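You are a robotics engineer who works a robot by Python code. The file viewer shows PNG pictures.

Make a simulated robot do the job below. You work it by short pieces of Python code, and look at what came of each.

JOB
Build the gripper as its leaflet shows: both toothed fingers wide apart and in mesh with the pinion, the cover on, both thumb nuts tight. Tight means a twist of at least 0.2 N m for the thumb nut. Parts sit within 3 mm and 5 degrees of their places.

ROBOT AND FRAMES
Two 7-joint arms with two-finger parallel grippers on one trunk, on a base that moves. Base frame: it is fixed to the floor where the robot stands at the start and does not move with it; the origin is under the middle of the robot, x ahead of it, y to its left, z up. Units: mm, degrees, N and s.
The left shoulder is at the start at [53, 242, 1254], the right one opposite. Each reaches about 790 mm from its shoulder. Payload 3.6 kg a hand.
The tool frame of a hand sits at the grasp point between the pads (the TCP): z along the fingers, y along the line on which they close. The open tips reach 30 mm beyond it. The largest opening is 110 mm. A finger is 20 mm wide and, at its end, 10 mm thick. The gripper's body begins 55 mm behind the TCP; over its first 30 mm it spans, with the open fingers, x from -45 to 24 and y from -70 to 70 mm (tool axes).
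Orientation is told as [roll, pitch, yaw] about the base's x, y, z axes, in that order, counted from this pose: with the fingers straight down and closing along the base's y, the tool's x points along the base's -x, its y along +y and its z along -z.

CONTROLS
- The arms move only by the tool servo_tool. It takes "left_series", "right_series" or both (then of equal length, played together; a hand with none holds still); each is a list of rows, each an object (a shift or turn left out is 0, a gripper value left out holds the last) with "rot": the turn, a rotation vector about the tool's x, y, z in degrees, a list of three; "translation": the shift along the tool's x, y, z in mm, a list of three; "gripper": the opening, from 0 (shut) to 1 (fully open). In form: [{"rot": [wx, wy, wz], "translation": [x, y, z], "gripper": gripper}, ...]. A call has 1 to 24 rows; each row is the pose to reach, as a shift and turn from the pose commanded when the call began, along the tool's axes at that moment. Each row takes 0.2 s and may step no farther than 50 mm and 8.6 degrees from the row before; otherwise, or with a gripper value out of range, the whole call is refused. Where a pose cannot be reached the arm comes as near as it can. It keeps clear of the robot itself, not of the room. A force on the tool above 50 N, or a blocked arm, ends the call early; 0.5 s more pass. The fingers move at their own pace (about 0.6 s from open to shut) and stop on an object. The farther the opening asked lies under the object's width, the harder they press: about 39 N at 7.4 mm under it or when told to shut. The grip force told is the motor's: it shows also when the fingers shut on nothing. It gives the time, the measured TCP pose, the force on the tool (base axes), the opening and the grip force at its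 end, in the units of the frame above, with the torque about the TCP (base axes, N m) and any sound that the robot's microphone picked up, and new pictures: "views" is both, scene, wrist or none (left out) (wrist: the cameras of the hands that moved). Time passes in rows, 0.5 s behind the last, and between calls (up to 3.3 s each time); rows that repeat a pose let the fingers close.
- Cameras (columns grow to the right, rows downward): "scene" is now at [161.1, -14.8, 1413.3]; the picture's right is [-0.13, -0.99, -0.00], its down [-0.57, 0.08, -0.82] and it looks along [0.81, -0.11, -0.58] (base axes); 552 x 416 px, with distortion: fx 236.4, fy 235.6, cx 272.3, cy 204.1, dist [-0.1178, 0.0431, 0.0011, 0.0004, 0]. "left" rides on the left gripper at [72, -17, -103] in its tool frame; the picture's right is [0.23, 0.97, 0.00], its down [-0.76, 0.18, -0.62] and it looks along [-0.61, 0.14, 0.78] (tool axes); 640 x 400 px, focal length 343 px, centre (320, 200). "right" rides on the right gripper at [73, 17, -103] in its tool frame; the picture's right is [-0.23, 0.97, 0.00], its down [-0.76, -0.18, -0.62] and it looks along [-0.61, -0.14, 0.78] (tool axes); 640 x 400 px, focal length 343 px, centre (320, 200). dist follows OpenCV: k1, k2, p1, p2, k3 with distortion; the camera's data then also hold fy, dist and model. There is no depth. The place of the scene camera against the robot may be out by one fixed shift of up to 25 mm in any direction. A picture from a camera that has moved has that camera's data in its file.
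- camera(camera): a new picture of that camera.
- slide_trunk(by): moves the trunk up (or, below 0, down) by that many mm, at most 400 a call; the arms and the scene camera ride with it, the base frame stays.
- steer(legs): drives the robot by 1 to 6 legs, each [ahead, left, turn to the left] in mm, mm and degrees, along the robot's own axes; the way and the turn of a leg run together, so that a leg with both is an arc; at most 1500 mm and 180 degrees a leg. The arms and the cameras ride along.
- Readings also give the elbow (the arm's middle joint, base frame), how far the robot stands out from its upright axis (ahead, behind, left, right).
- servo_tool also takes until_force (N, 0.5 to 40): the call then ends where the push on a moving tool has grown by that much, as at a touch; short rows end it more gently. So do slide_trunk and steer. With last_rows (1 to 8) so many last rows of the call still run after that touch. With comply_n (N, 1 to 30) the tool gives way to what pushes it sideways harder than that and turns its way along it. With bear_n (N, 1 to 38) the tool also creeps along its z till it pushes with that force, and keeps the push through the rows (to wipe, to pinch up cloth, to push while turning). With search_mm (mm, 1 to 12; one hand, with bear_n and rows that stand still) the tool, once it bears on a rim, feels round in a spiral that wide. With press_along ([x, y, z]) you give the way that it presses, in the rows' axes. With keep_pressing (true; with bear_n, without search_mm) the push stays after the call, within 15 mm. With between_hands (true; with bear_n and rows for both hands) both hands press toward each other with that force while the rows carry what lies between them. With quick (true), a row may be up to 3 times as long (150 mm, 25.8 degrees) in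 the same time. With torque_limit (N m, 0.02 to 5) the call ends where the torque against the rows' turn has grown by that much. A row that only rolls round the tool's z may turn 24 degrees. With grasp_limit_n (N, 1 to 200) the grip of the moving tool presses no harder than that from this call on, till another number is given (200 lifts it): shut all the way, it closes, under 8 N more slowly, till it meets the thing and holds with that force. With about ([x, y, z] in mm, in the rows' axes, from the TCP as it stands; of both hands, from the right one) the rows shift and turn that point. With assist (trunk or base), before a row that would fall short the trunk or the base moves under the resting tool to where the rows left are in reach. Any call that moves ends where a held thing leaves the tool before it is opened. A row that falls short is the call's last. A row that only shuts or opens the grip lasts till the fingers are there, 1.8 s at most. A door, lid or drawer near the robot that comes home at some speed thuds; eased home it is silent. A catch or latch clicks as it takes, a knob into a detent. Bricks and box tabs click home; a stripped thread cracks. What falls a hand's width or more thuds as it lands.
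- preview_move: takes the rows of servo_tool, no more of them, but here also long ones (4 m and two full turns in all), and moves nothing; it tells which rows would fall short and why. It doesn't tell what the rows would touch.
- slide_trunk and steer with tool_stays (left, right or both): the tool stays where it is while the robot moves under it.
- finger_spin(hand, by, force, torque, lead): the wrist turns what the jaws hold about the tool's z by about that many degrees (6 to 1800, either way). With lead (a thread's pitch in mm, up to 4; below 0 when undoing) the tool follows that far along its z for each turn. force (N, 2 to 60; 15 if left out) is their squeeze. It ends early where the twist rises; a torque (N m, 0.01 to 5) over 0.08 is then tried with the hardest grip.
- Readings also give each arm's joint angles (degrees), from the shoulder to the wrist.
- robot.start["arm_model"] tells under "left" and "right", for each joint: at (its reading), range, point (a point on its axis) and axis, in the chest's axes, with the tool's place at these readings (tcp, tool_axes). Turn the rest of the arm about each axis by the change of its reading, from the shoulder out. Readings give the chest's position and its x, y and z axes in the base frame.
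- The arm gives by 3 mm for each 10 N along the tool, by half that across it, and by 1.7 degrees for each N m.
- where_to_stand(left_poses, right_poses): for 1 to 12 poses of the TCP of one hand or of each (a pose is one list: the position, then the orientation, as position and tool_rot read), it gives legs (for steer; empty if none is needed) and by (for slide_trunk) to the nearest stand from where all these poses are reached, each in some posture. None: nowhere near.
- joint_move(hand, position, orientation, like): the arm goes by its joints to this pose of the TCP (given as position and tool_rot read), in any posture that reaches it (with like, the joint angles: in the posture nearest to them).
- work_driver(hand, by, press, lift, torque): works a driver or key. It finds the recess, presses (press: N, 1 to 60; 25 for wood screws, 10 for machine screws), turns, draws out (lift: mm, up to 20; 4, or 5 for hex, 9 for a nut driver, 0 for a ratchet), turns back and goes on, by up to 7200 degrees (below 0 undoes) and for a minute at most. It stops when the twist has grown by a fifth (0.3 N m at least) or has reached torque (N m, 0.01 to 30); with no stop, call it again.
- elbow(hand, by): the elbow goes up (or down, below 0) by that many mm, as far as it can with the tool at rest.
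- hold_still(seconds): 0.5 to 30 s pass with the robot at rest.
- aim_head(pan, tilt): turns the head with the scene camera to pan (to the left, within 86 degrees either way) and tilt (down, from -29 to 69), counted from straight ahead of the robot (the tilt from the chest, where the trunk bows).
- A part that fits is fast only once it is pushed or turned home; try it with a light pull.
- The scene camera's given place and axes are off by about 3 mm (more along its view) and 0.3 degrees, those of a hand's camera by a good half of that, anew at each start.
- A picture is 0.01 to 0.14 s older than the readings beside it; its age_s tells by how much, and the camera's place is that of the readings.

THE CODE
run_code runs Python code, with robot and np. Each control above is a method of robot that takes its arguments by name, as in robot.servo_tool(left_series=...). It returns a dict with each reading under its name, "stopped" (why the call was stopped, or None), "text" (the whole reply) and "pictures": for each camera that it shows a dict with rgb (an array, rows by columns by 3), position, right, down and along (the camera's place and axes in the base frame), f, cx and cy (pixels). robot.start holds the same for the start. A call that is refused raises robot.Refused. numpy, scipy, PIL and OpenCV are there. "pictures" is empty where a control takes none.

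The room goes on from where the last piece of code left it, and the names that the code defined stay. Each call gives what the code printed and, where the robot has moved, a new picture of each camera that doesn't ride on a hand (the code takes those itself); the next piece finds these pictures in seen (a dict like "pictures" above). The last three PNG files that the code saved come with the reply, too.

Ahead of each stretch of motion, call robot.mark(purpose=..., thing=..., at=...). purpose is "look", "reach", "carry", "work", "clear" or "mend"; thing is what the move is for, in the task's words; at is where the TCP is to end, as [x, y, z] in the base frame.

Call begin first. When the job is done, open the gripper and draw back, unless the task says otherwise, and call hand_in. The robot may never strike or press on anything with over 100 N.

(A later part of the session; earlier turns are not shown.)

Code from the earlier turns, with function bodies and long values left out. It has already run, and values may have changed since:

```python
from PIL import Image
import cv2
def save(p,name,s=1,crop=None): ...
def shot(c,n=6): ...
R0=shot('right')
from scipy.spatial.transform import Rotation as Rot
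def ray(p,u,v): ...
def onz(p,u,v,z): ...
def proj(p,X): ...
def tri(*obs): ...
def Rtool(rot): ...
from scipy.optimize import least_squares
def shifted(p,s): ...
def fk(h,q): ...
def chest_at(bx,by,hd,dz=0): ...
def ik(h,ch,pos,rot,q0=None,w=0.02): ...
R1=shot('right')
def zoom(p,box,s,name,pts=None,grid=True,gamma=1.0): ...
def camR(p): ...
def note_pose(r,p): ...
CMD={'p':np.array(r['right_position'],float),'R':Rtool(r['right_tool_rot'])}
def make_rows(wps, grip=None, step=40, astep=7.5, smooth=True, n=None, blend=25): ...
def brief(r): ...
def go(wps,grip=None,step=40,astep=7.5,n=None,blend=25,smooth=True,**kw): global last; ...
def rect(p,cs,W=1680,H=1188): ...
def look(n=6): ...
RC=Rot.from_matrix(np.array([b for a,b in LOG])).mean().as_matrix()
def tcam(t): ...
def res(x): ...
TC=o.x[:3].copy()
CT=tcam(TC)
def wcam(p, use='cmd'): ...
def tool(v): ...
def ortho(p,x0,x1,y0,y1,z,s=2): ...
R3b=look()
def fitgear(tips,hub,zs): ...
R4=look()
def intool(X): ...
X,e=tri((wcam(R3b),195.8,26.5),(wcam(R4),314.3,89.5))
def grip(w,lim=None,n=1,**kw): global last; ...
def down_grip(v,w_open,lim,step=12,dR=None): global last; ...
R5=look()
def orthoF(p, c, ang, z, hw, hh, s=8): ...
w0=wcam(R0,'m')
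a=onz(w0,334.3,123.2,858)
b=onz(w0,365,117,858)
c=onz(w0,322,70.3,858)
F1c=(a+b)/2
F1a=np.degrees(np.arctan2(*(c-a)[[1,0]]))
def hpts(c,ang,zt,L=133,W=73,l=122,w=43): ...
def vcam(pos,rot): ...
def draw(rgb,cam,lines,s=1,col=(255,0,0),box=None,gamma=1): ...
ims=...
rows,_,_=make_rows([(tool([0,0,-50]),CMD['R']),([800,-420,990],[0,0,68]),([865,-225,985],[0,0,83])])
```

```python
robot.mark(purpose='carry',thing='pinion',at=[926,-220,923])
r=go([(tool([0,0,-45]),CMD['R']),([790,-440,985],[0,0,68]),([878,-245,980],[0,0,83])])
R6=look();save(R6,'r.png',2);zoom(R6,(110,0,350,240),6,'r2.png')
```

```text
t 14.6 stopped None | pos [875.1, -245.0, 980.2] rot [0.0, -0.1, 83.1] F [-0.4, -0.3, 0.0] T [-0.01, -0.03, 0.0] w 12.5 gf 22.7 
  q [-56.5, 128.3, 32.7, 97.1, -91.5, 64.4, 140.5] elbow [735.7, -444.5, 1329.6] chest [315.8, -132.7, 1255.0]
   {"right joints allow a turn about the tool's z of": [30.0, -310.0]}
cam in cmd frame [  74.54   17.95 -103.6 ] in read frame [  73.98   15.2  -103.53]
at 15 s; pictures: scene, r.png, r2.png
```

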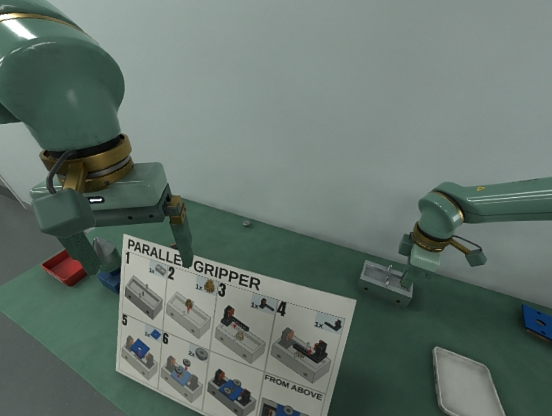

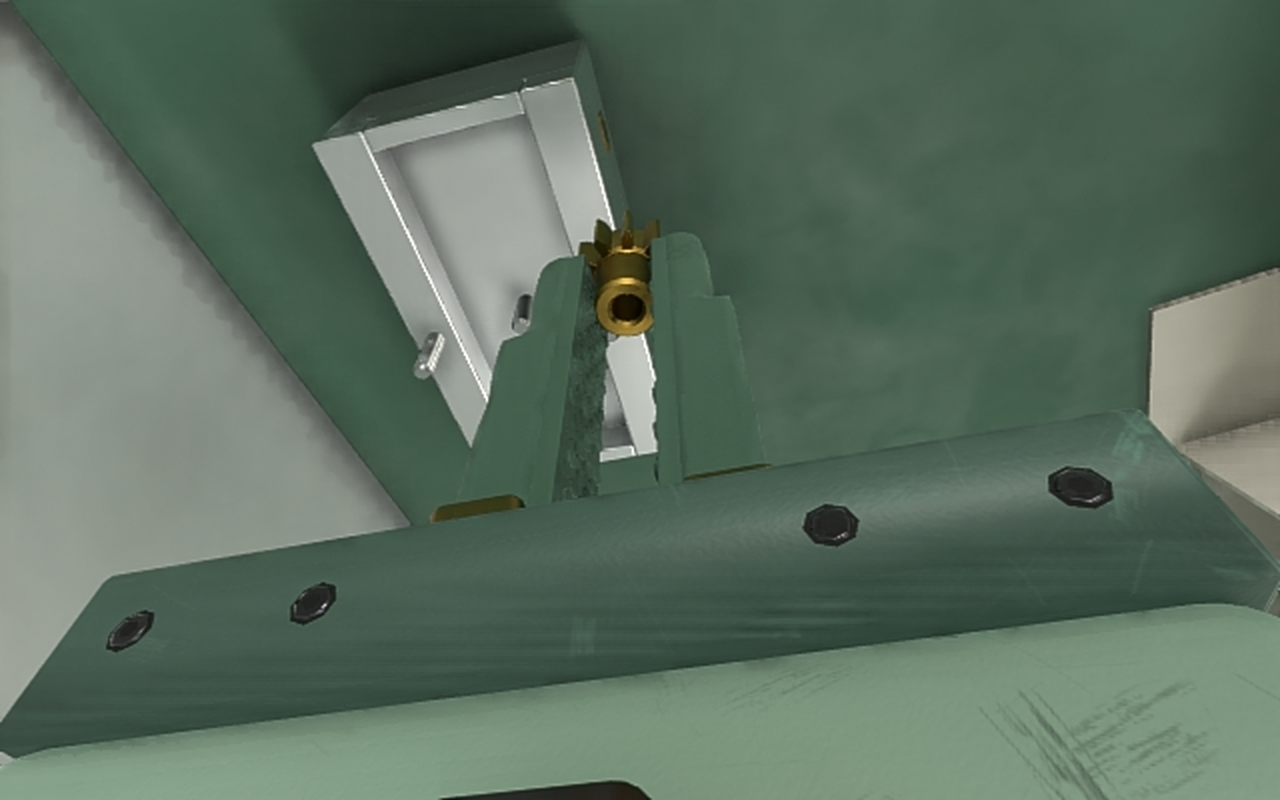

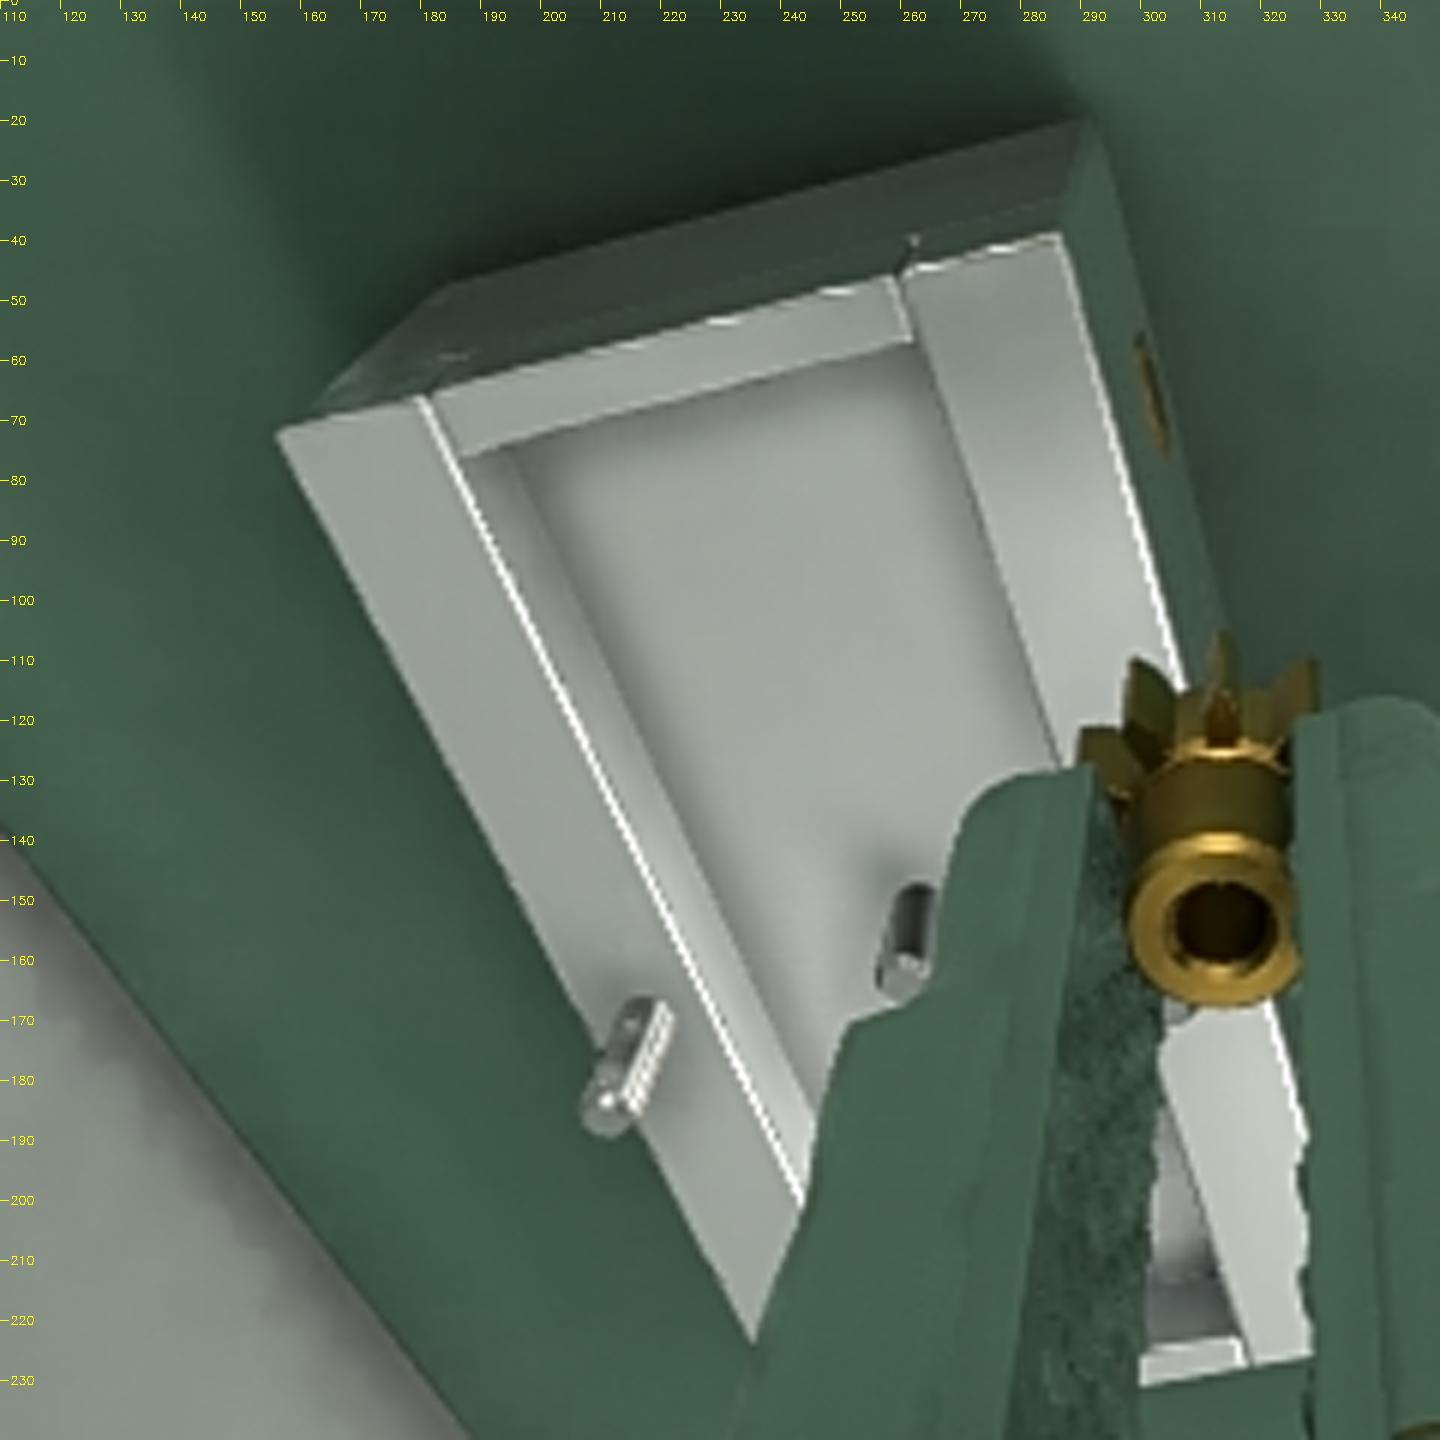

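```python
w6=wcam(R6);w1=wcam(R1,'m')
print('pin top',tri((w6,260.3,163.3),(w1,493.3,101.3)))
print('c1',tri((w6,156,72),(w1,430,106.3)),'c2',tri((w6,286.7,38.7),(w1,467.7,48.8)))
a=onz(w6,156,72,891);b=onz(w6,235.3,223.8,891);print(np.degrees(np.arctan2(*(b-a)[[1,0]])))
pin=tri((w6,260.3,163.3),(w1,493.3,101.3))[0]
r=go([([pin[0]+0.5,pin[1]+4,968],[0,0,83])],step=25)
R7=look();save(R7,'r.png',2);zoom(R7,(200,0,420,215),7,'r2.png')
```

```text
pin top (array([ 926.34, -216.32,  895.72]), [1.2, 1.2])
c1 (array([ 955.22, -287.11,  892.27]), [1.0, 1.0]) c2 (array([ 882.07, -276.49,  886.85]), [0.5, 0.5])
83.01223238363616
t 16.5 stopped None | pos [923.4, -213.2, 969.1] rot [0.1, 0.0, 83.1] F [0.6, 0.6, -0.3] T [-0.03, 0.02, 0.03] w 12.5 gf 23.1 
  q [-65.6, 137.0, 37.6, 80.0, -83.3, 65.6, 131.3] elbow [753.0, -392.3, 1313.6] chest [315.9, -132.4, 1255.0]
   {"right joints allow a turn about the tool's z of": [40.0, -300.0]}
cam in cmd frame [  76.02   17.8  -102.8 ] in read frame [  74.7    14.81 -101.67]
at 16 s; pictures: scene, r.png, r2.png
```

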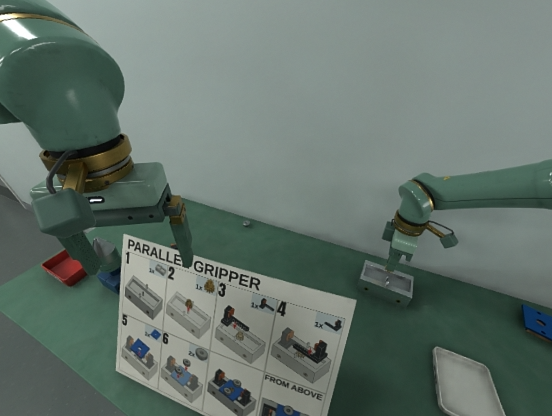

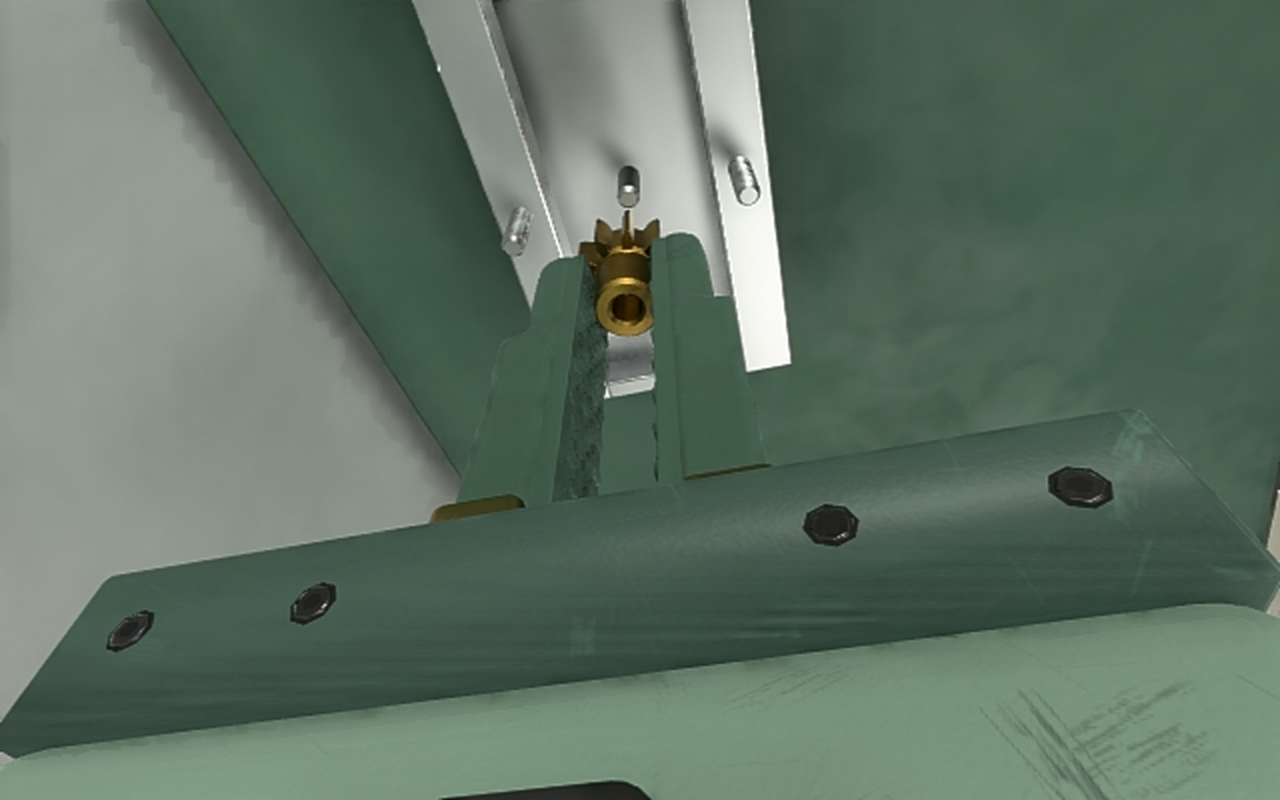

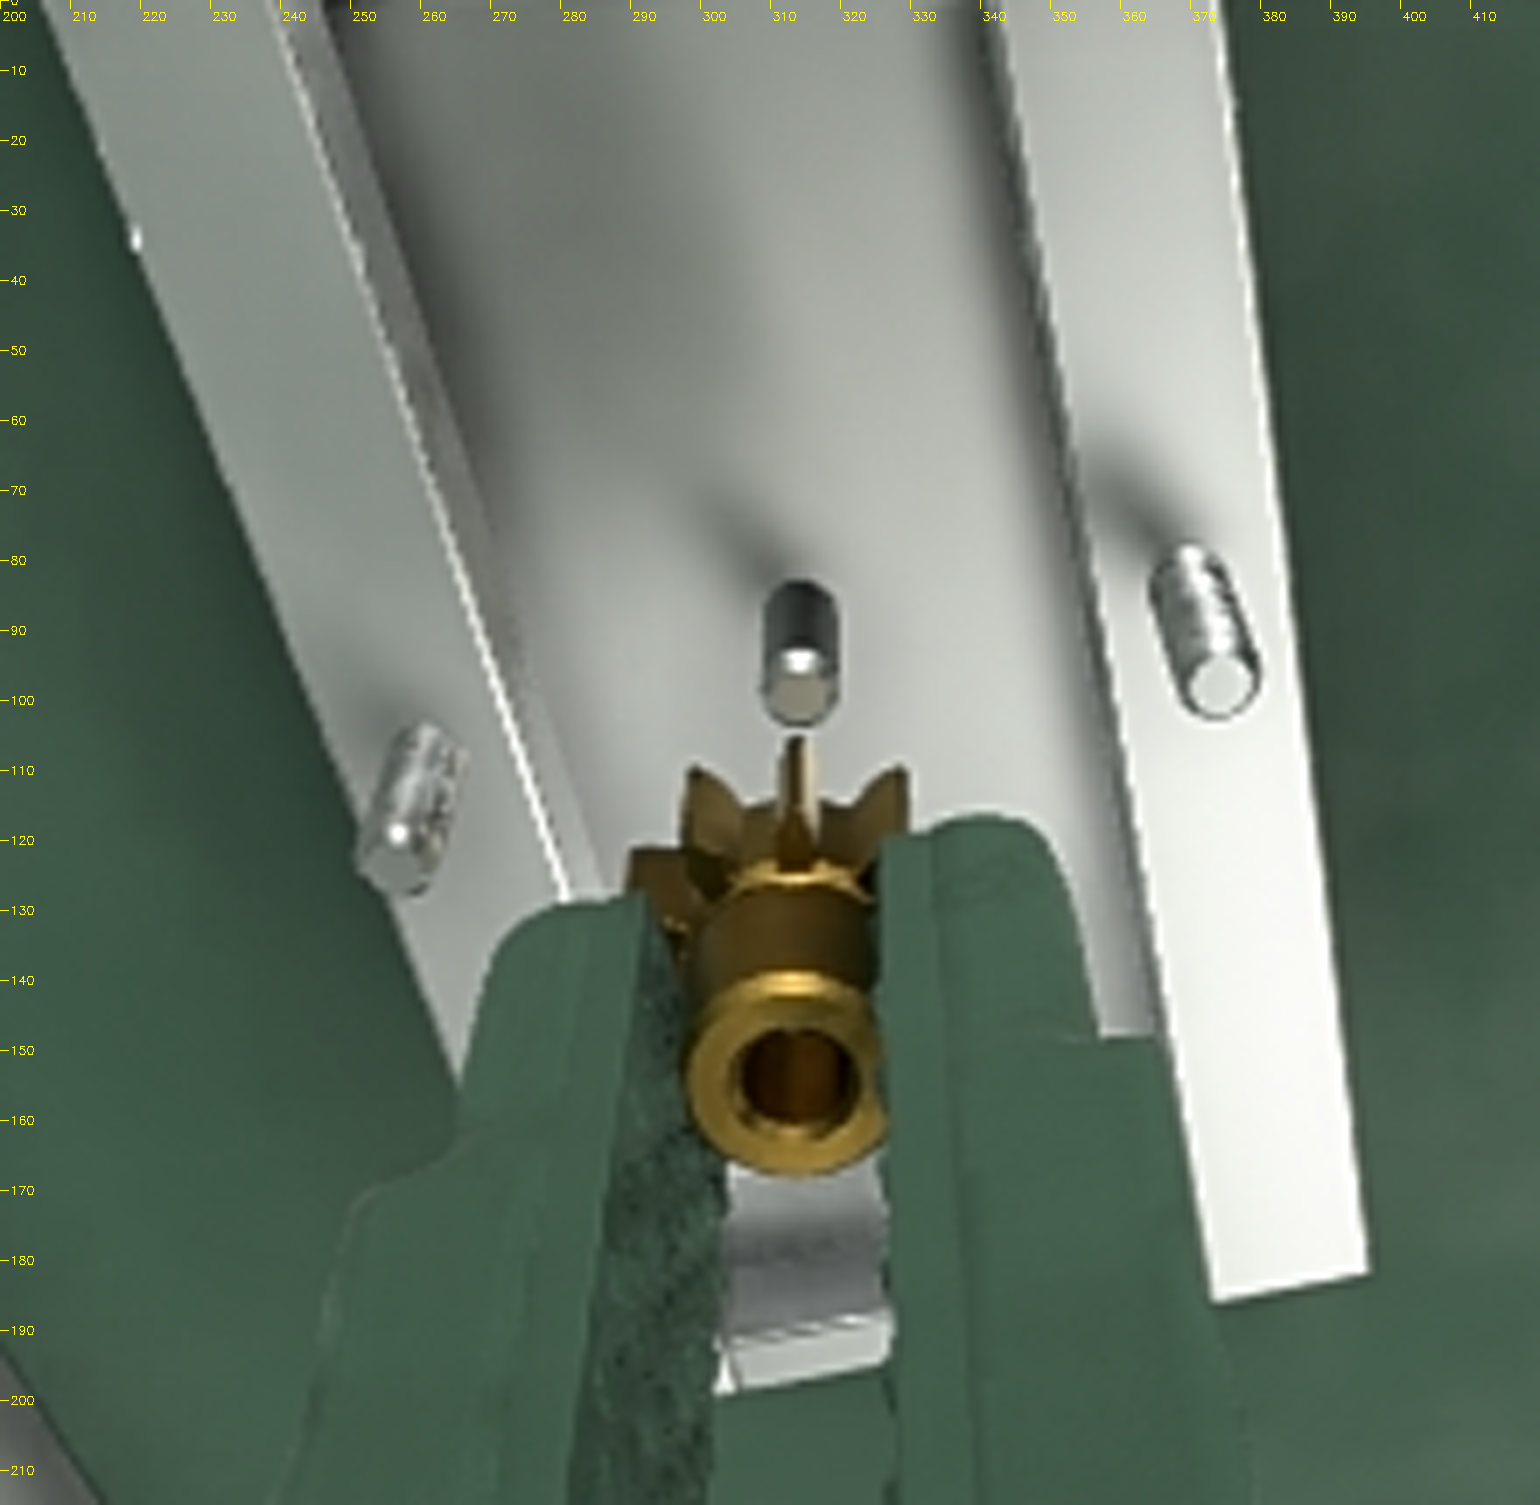

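```python
names='L W l w d hp sy hs H'.split()
def HF(pose):
    R=Rot.from_euler('xyz',[pose[4] if len(pose)>4 else 0,pose[5] if len(pose)>4 else 0,pose[3]],degrees=True).as_matrix()
    return lambda v:np.array(pose[:3])+np.array(v,float)@R.T
def resid(cam,f,obs,D):
    r=[]
    for kind,expr,uv in obs:
        X=np.array(eval(expr,{},D),float)
        if kind=='p': r+=list(proj(cam,f(X))[0]-uv)
        else:
            e=np.eye(3)['abz'.index(kind)]*10
            a,b=proj(cam,f([X-e,X+e]));t=(b-a)/np.linalg.norm(b-a);d_=np.array(uv)-a
            r.append(t[0]*d_[1]-t[1]*d_[0])
    return r
o6=[('p','-L/2,-W/2,0',(156,72)),('p','-L/2,W/2,0',(286.7,38.7)),('p','-l/2,-w/2,0',(186.8,76.3)),('p','-l/2,w/2,0',(262.5,56.7)),('a','0,-W/2,0',(235.3,223.8)),('a','0,W/2,0',(327.8,189.5)),('a','0,-w/2,0',(244.4,200)),('a','0,w/2,0',(287,128)),('a','0,w/2,0',(317,222.5)),('b','L/2,0,0',(300,231.2)),('b','L/2,0,0',(328.5,225.8)),('b','l/2,0,0',(301,225.8)),('a','0,-w/2,-d',(194.5,74.8)),('a','0,-w/2,-d',(245.5,185)),('p','0,0,hp',(260.3,163.5)),('p','0,-sy,hs',(211.2,185.7)),('p','-L/2,W/2,-H',(291,19))]
o7=[('a','0,-W/2,0',(206,0)),('a','0,-W/2,0',(265.5,155)),('a','0,W/2,0',(374.5,0)),('p','L/2,W/2,0',(395.6,181.7)),('a','0,-w/2,0',(239.3,0)),('a','0,-w/2,0',(281.7,128.3)),('a','0,w/2,0',(342.3,0)),('a','0,w/2,0',(365.5,148)),('b','L/2,0,0',(302,199.3)),('b','L/2,0,0',(373,186)),('b','l/2,0,0',(304,191.3)),('a','0,-w/2,-d',(246,0)),('a','0,-w/2,-d',(286,127)),('p','0,0,hp',(314.2,99.8)),('p','0,sy,hs',(374.2,98.2)),('p','0,-sy,hs',(256.3,123.8))]
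def ccam(p): 
    q=dict(p);Rt=p['cmd_R'];M=Rt@RC;q['position']=p['cmd_p']+Rt@TC;q['right'],q['down'],q['along']=M.T;return q
for cf in (ccam,wcam):
    c6,c7=cf(R6),cf(R7)
    def res(x):
        f=HF(x[:6]);D=dict(zip(names,x[6:]));return resid(c6,f,o6,D)+resid(c7,f,o7,D)+[x[4]*1.5,x[5]*1.5]
    o=least_squares(res,[926,-216,891,83,0,0,133,73,122,43,11,4,29,14,43])
    print(o.x[:6],dict(zip(names,np.round(o.x[6:],2).tolist())),'rms',np.sqrt(np.mean(o.fun**2)));print(np.round(o.fun,1))
    HP=o.x[:6].copy();HD=dict(zip(names,o.x[6:]))
    print('pin in tool',intool(HF(HP)([0,0,HD['hp']])))
```

```text
[ 925.49 -217.13  896.17   82.97   -0.24    0.33] {'L': 132.39, 'W': 73.32, 'l': 120.84, 'w': 44.33, 'd': 12.27, 'hp': 4.34, 'sy': 29.43, 'hs': 18.88, 'H': 45.87} rms 0.4515077639982452
[-0.  -0.2  0.1 -0.  -1.1 -0.1  0.9  0.2  0.3  0.   0.1 -0.7 -0.3  0.2
 -0.3  0.8  0.4 -0.2  0.1  0.6  0.3  0.7  1.   0.3  0.1  0.1 -0.1 -0.3
  0.3  0.1  0.2 -1.1  0.6 -0.  -0.1 -0.4 -0.5  0.2 -0.  -0.7  0.1 -0.6
  0.1 -0.1 -0.4  0.5]
pin in tool [ 4.91  0.77 67.49]
[ 925.41 -217.07  896.15   83.     -0.2     0.27] {'L': 132.3, 'W': 73.34, 'l': 120.77, 'w': 44.34, 'd': 12.3, 'hp': 4.34, 'sy': 29.43, 'hs': 18.87, 'H': 45.93} rms 0.44057041469144365
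[-0.  -0.1  0.1 -0.1 -1.1 -0.1  0.9  0.2  0.3  0.   0.1 -0.7 -0.2  0.3
 -0.2  0.8  0.4 -0.2  0.1  0.6  0.3  0.7  1.   0.3  0.1  0.1 -0.1 -0.3
  0.3  0.2  0.1 -1.1  0.5 -0.  -0.2 -0.4 -0.5  0.2 -0.  -0.7  0.1 -0.5
  0.1 -0.1 -0.3  0.4]
pin in tool [ 4.87  0.85 67.51]
at 16 s; pictures: none, as the robot has not moved
```

```python
r=go([(tool([4.1,0.75,21]),CMD['R'])],step=12)
R8=look();zoom(R8,(180,0,430,225),7,'r2.png',pts=proj(ccam(R8),HF(HP)([[0,HD['sy'],HD['hs']],[0,-HD['sy'],HD['hs']],[HD['L']/2,HD['W']/2,0]])))
```

```text
t 17.7 stopped None | pos [923.9, -216.7, 949.6] rot [0.1, 0.0, 83.1] F [0.4, 0.3, 0.1] T [-0.03, -0.03, 0.0] w 12.5 gf 22.6 
  q [-66.0, 138.8, 33.6, 79.5, -79.1, 60.7, 131.6] elbow [756.4, -382.3, 1309.0] chest [316.4, -132.6, 1253.5]
   {"right joints allow a turn about the tool's z of": [40.0, -300.0]}
cam in cmd frame [  75.04   18.69 -105.  ] in read frame [  74.4    17.36 -102.37]
at 18 s; pictures: scene, r2.png
```

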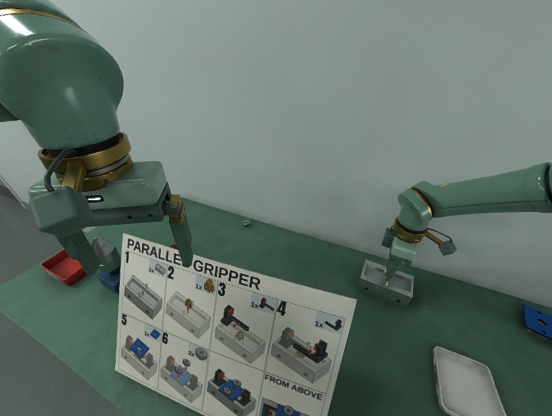

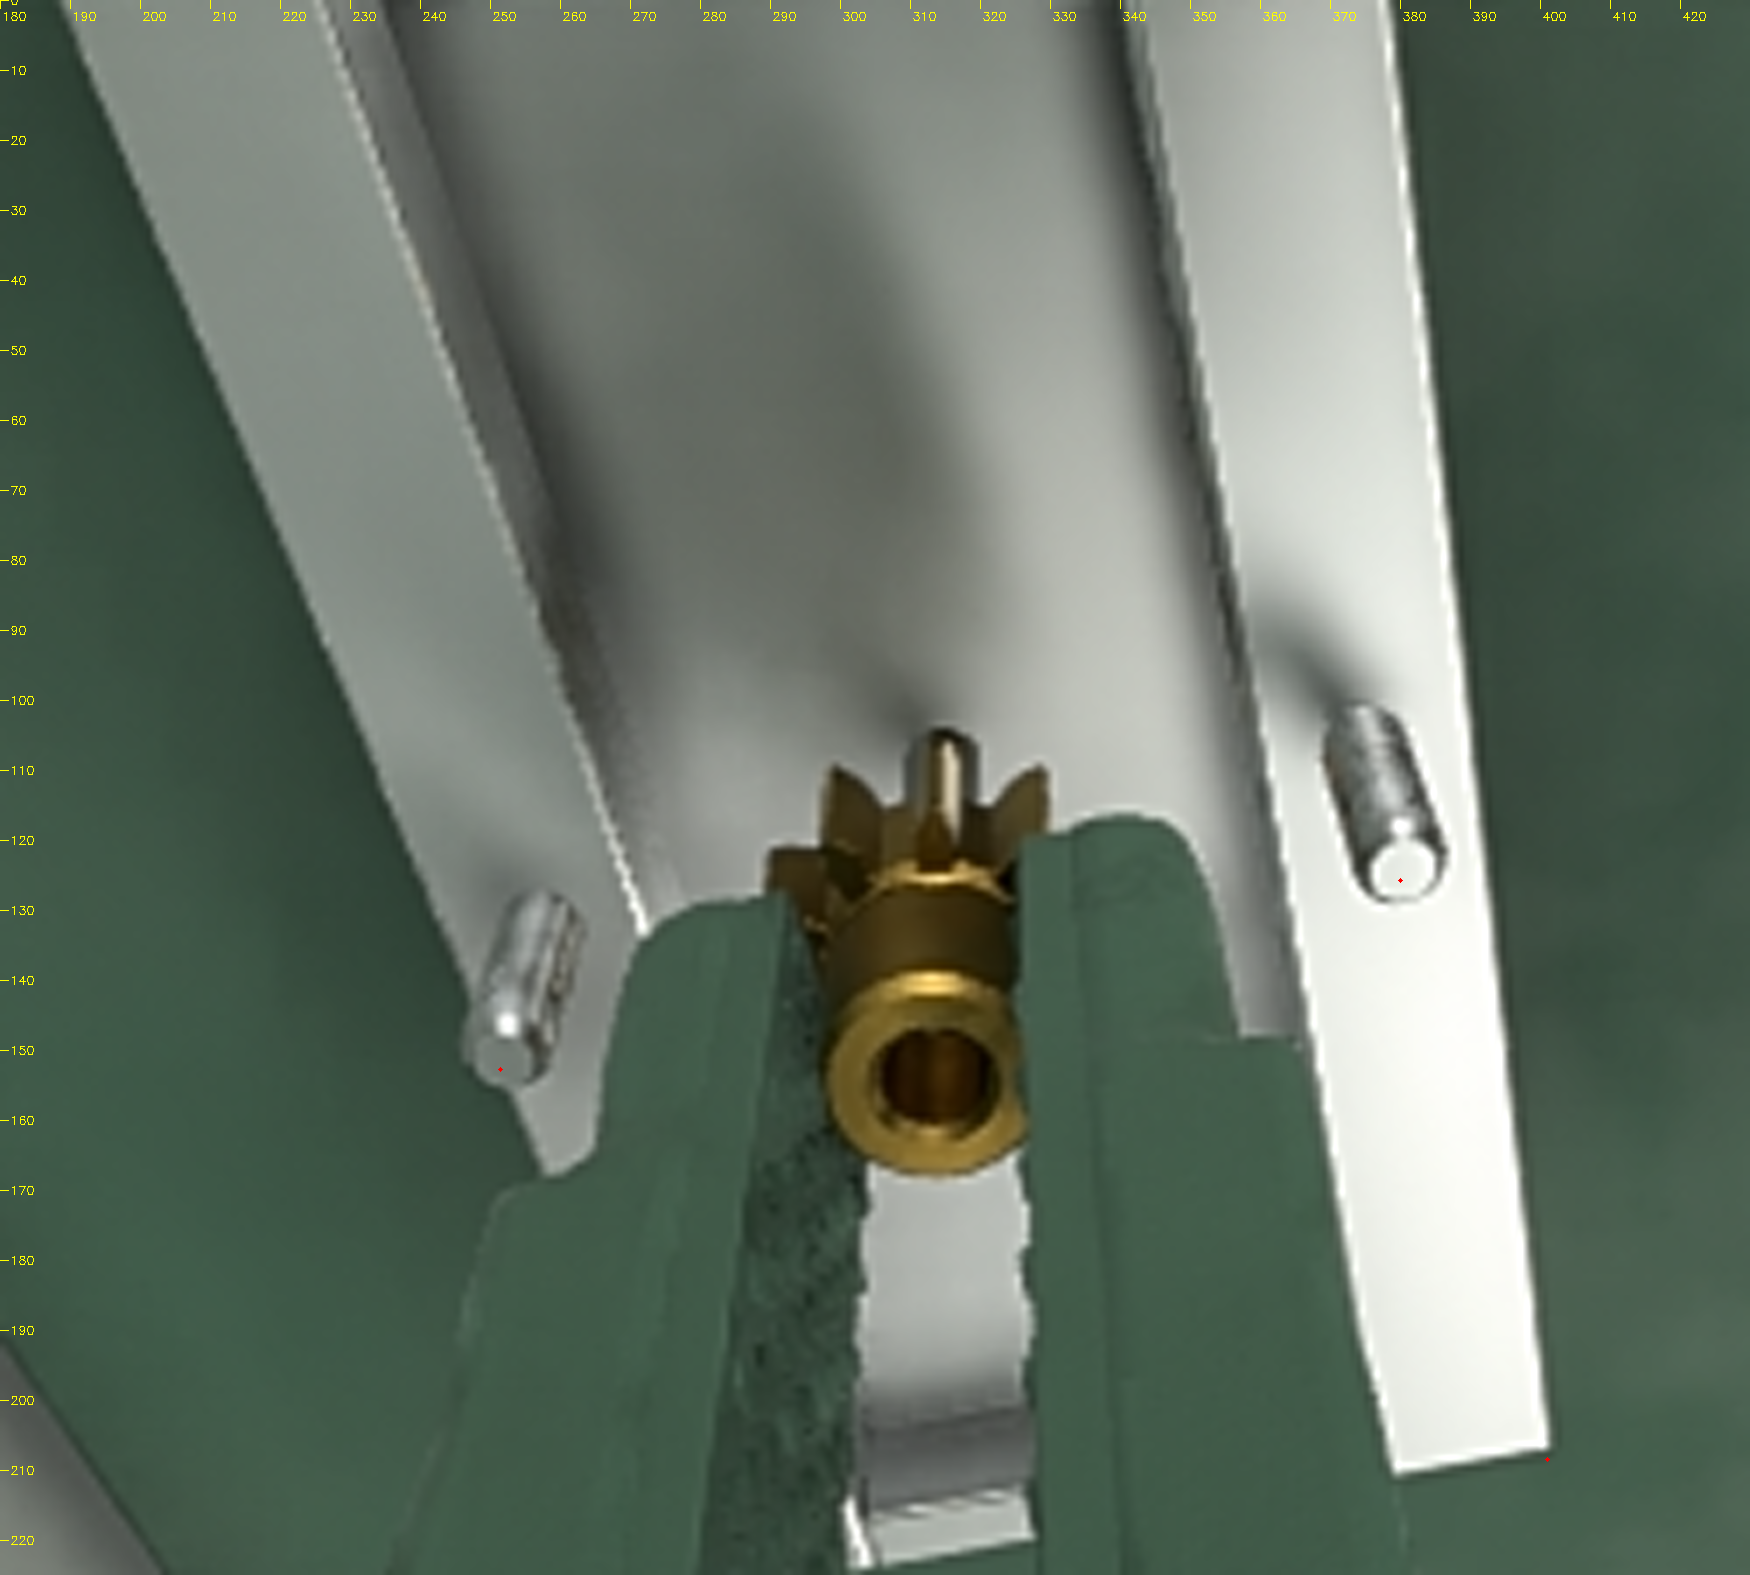

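```python
o8=[('a','0,-W/2,0',(189.5,0)),('a','0,-W/2,0',(258,167.5)),('a','0,W/2,0',(378.7,0)),('p','L/2,W/2,0',(401.4,206.7)),('a','0,-w/2,0',(227.3,0)),('a','0,-w/2,0',(272.7,133)),('a','0,w/2,0',(342.8,0)),('a','0,w/2,0',(367.3,150)),('b','L/2,0,0',(301.3,224.3)),('b','L/2,0,0',(379,210.6)),('b','l/2,0,0',(303.5,216.3)),('b','l/2,0,-d',(303.5,204.6)),('a','0,-w/2,-d',(234.8,0)),('a','0,-w/2,-d',(278,129)),('p','0,sy,hs',(380.3,124.3)),('p','0,-sy,hs',(252,151.1))]
def pnp(p,obs,D=None,x0=None,wt=1.5,cam=None):
    c=cam or ccam(p);D=D or HD
    o=least_squares(lambda x:resid(c,HF(x),obs,D)+[x[4]*wt,x[5]*wt],HP if x0 is None else x0)
    print('pose',o.x,'rms %.2f'%np.sqrt(np.mean(o.fun**2)),np.round(o.fun,1));return o.x
for s in (1,1.008):
    D={k:v*s for k,v in HD.items()}
    x=pnp(R8,o8,D);print(s,intool(HF(x)([0,0,D['hp']])))
```

```text
pose [ 924.93 -217.33  895.24   82.87   -0.14    0.25] rms 0.42 [-0.  -0.1  0.6 -0.1  0.4 -0.2  0.7 -0.9 -0.6 -0.1 -0.3 -0.4  0.6 -0.
  0.1  0.3 -0.2  0.3 -0.4 -0.2  0.4]
1 [ 1.09  0.54 47.41]
pose [ 925.15 -216.79  894.     82.87   -0.14    0.25] rms 0.42 [-0.  -0.1  0.6 -0.1  0.4 -0.2  0.7 -0.9 -0.6 -0.1 -0.3 -0.4  0.6 -0.
  0.1  0.3 -0.2  0.3 -0.4 -0.2  0.4]
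1.008 [ 0.52  0.39 48.63]
at 18 s; pictures: none, as the robot has not moved
```

```python
z0=CMD['p'].copy();print(z0)
r=go([(tool([0.2,0.4,3]),CMD['R']),(tool([0.2,0.4,24.5]),CMD['R'])],step=3,blend=0.5,until_force=4)
R9=look();zoom(R9,(170,0,440,240),6,'r2.png')
```

```text
[ 925.59 -216.3   947.  ]
t 20.2 stopped stopped in row 10 (right hand): the force on the tool changed by as much as was asked; the commanded pose now lies on the row's line, as far along as the tool got | pos [924.3, -217.8, 928.0] rot [0.3, 0.1, 83.1] F [-1.3, -1.4, -0.7] T [0.03, 0.02, 0.0] w 12.5 gf 22.8 
  q [-66.1, 144.7, 24.2, 77.4, -66.1, 52.0, 129.1] elbow [756.7, -356.7, 1311.9] chest [314.7, -133.5, 1254.7]
   {"right joints allow a turn about the tool's z of": [40.0, -300.0], 'stopped in row 10 (right hand)': "the force on the tool changed by as much as was asked; the commanded pose now lies on the row's line, as far along as the tool got"}
cam in cmd frame [  73.57   17.65 -103.28] in read frame [  73.57   17.65 -103.28]
at 20 s; pictures: scene, r2.png
```

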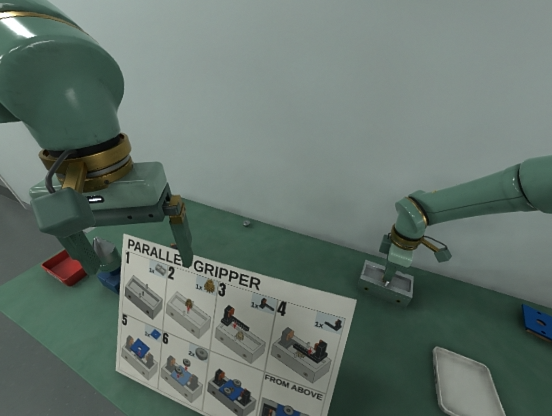

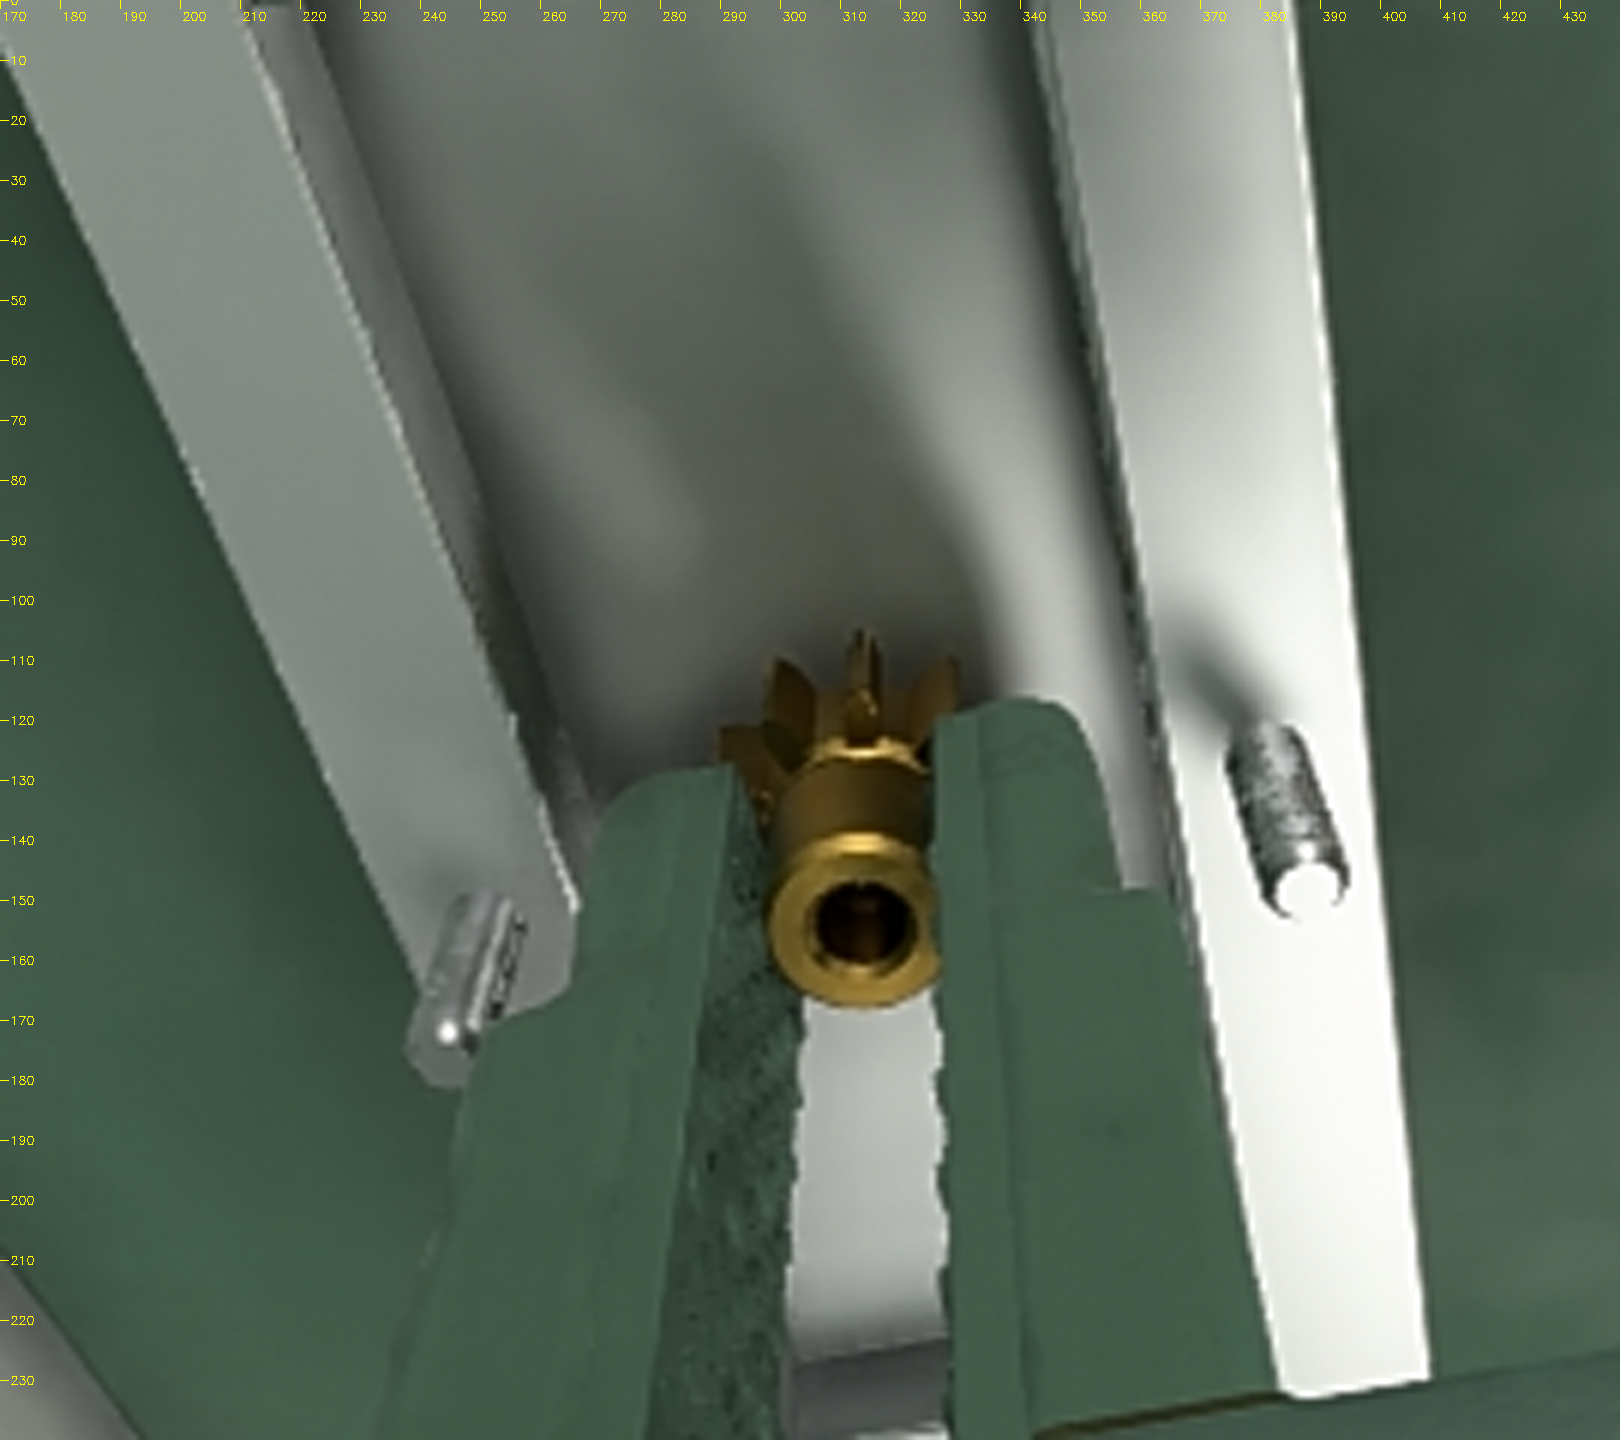

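```python
CMD['R']=Rtool([0,0,83]);R9['cmd_R']=CMD['R'].copy()
o9=[('a','0,-W/2,0',(170,8.3)),('a','0,-W/2,0',(240.3,163)),('a','0,W/2,0',(386,0)),('a','0,W/2,0',(408.7,229.5)),('a','0,-w/2,0',(211.8,0)),('a','0,-w/2,0',(267,150)),('a','0,w/2,0',(344.8,0)),('a','0,w/2,0',(369,150)),('b','l/2,0,-d',(301.5,228)),('a','0,-w/2,-d',(221,0)),('a','0,-w/2,-d',(270.3,136)),('p','0,sy,hs',(388.2,149)),('p','0,-sy,hs',(244,176.8))]
for s in (1,1.008):
    D={k:v*s for k,v in HD.items()}
    x=pnp(R9,o9,D);print(s,intool(HF(x)([0,0,-D['d']])))
```

```text
pose [ 923.43 -218.84  897.68   82.96    0.12   -0.09] rms 0.61 [ 1.1 -0.6  1.1  0.3 -0.9  0.  -1.2 -0.7  0.4  0.2 -0.4  0.4 -0.2  0.5
  0.2  0.2 -0.1]
1 [ 1.12  0.76 42.62]
pose [ 923.65 -218.29  896.6    82.96    0.12   -0.09] rms 0.61 [ 1.1 -0.6  1.1  0.3 -0.9  0.  -1.2 -0.7  0.4  0.2 -0.4  0.4 -0.2  0.5
  0.2  0.2 -0.1]
1.008 [ 0.55  0.61 43.79]
at 20 s; pictures: none, as the robot has not moved
```

```python
HD={k:v*1.006 for k,v in HD.items()}
def release(w1,wps,w2=None,nsw=3,**kw):
    global last
    rows,p,R=make_rows(wps,w1,**kw)
    if w2 is not None:
        for r_ in rows[nsw:]: r_['gripper']=w2/110.
    last=robot.servo_tool(right_series=[{'gripper':w1/110.}]+rows)
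    if last['stopped']: CMD['p']=np.array(last['right_position'],float);CMD['R']=Rtool(last['right_tool_rot'])
    else: CMD['p']=p;CMD['R']=R
    brief(last)
end=tool([25,0,62])
robot.mark(purpose='clear',thing='pinion',at=end.tolist())
release(22,[(tool([0,0,-35]),CMD['R']),(end,CMD['R'])],w2=56,nsw=3,step=20,blend=10)
R10=look();zoom(R10,(200,0,430,225),7,'r2.png')
```

```text
t 22.7 stopped stopped in row 8 (right hand): the force on the tool passed its limit at 58 N (the readings are from after the stop); the commanded pose is now the measured one | pos [929.2, -221.8, 945.2] rot [0.9, -1.4, 83.0] F [0.0, 1.9, 5.4] T [0.07, 0.17, -0.07] w 55.9 gf 0.0 
  q [-63.9, 143.2, 23.8, 77.2, -64.0, 53.7, 125.3] elbow [755.0, -362.3, 1318.4] chest [313.8, -131.5, 1256.8]
   {'right hand out of reach, approached as far as the arm can': 'row 7 (row 7: joint 1, 2 at its end (1 is at the shoulder); short by 4.0 mm and 0.0 degrees)', "right joints allow a turn about the tool's z of": [50.0, -300.0], 'stops so far': '1, the hardest at 58 N', 'stopped in row 8 (right hand)': 'the force on the tool passed its limit at 58 N (the readings are from after the stop); the commanded pose is now the measured one'}
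cam in cmd frame [  73.32   16.2  -103.98] in read frame [  73.32   16.2  -103.98]
at 23 s; hardest force stop 58 N; pictures: scene, r2.png
```

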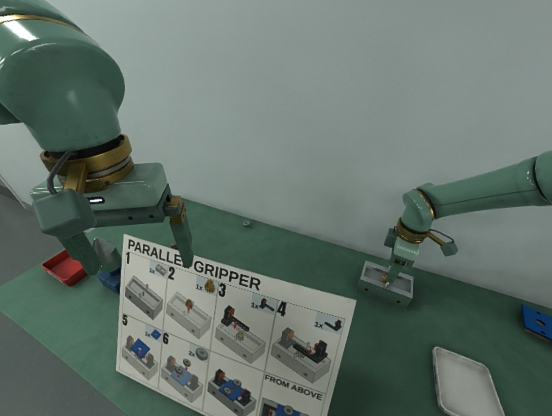

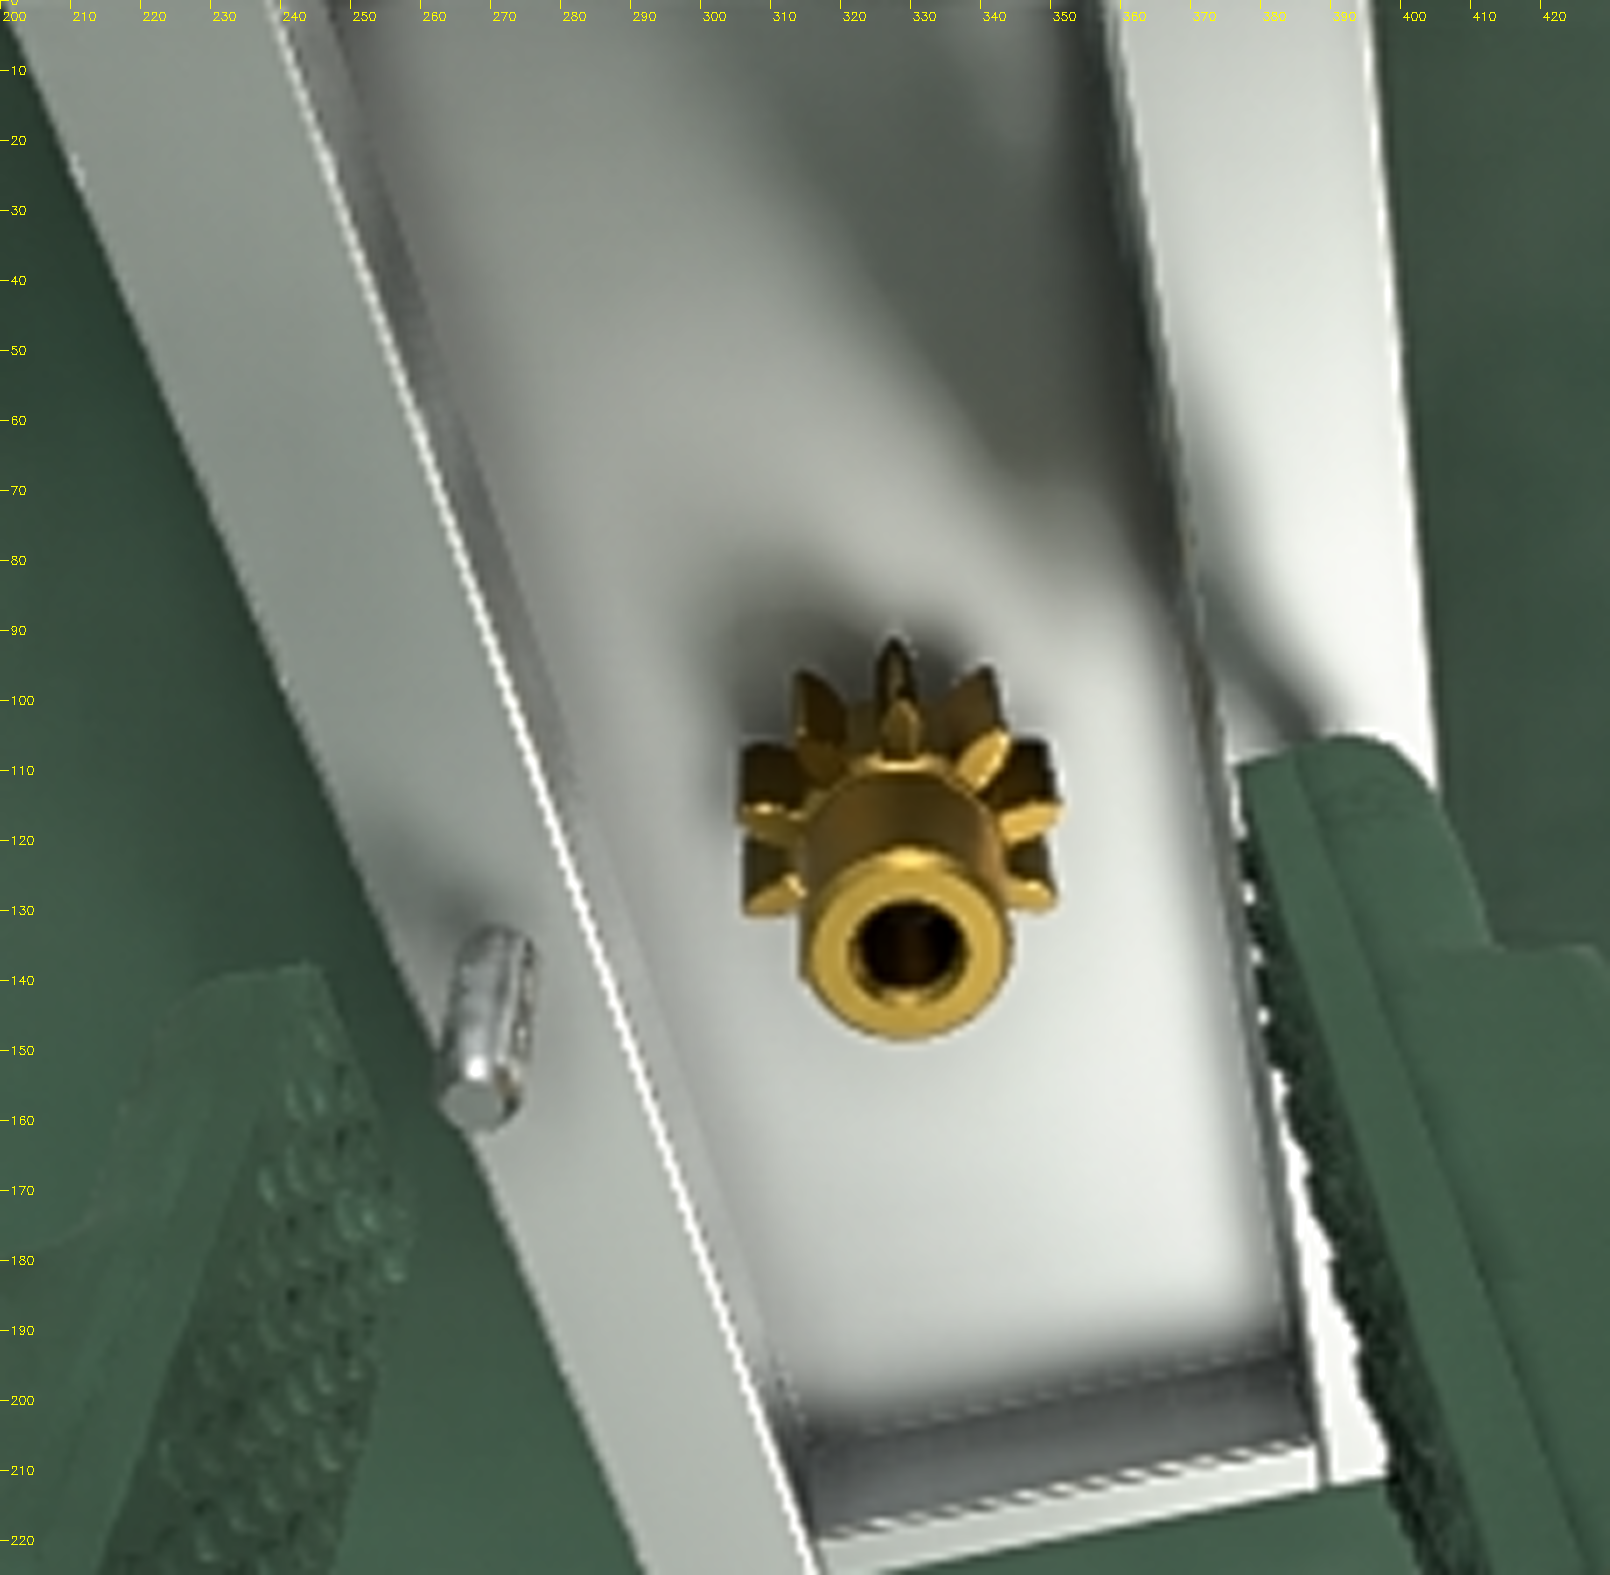

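```python
_mk=make_rows
ZMIN=[0]
def make_rows(wps,*a,**k):
    zs=[w[0][2] for w in wps]
    assert min(zs)>=ZMIN[0],('below guard',zs,ZMIN)
    return _mk(wps,*a,**k)
def up(d): return CMD['p']+np.array([0,0,d])
ZMIN[0]=950
end=np.array([922,-243,990.])
robot.mark(purpose='mend',thing='housing',at=end.tolist())
r=go([(up(22),[0,0,83]),(end,[0,0,83])],step=18,blend=8)
R10=look();zoom(R10,(200,0,430,225),7,'r2.png')
```

```text
t 24.2 stopped None | pos [921.9, -244.7, 991.4] rot [-0.6, 0.0, 82.9] F [-1.0, -0.6, -0.2] T [0.03, -0.02, 0.0] w 56.0 gf 0.1 
  q [-54.3, 139.1, 21.6, 84.9, -71.0, 58.0, 128.2] elbow [741.6, -393.0, 1353.6] chest [315.4, -133.3, 1256.0]
   {"right joints allow a turn about the tool's z of": [50.0, -300.0], 'stops so far': '1, the hardest at 58 N'}
cam in cmd frame [  72.96   17.34 -103.8 ] in read frame [  71.29   16.25 -102.58]
at 24 s; pictures: scene, r2.png
```

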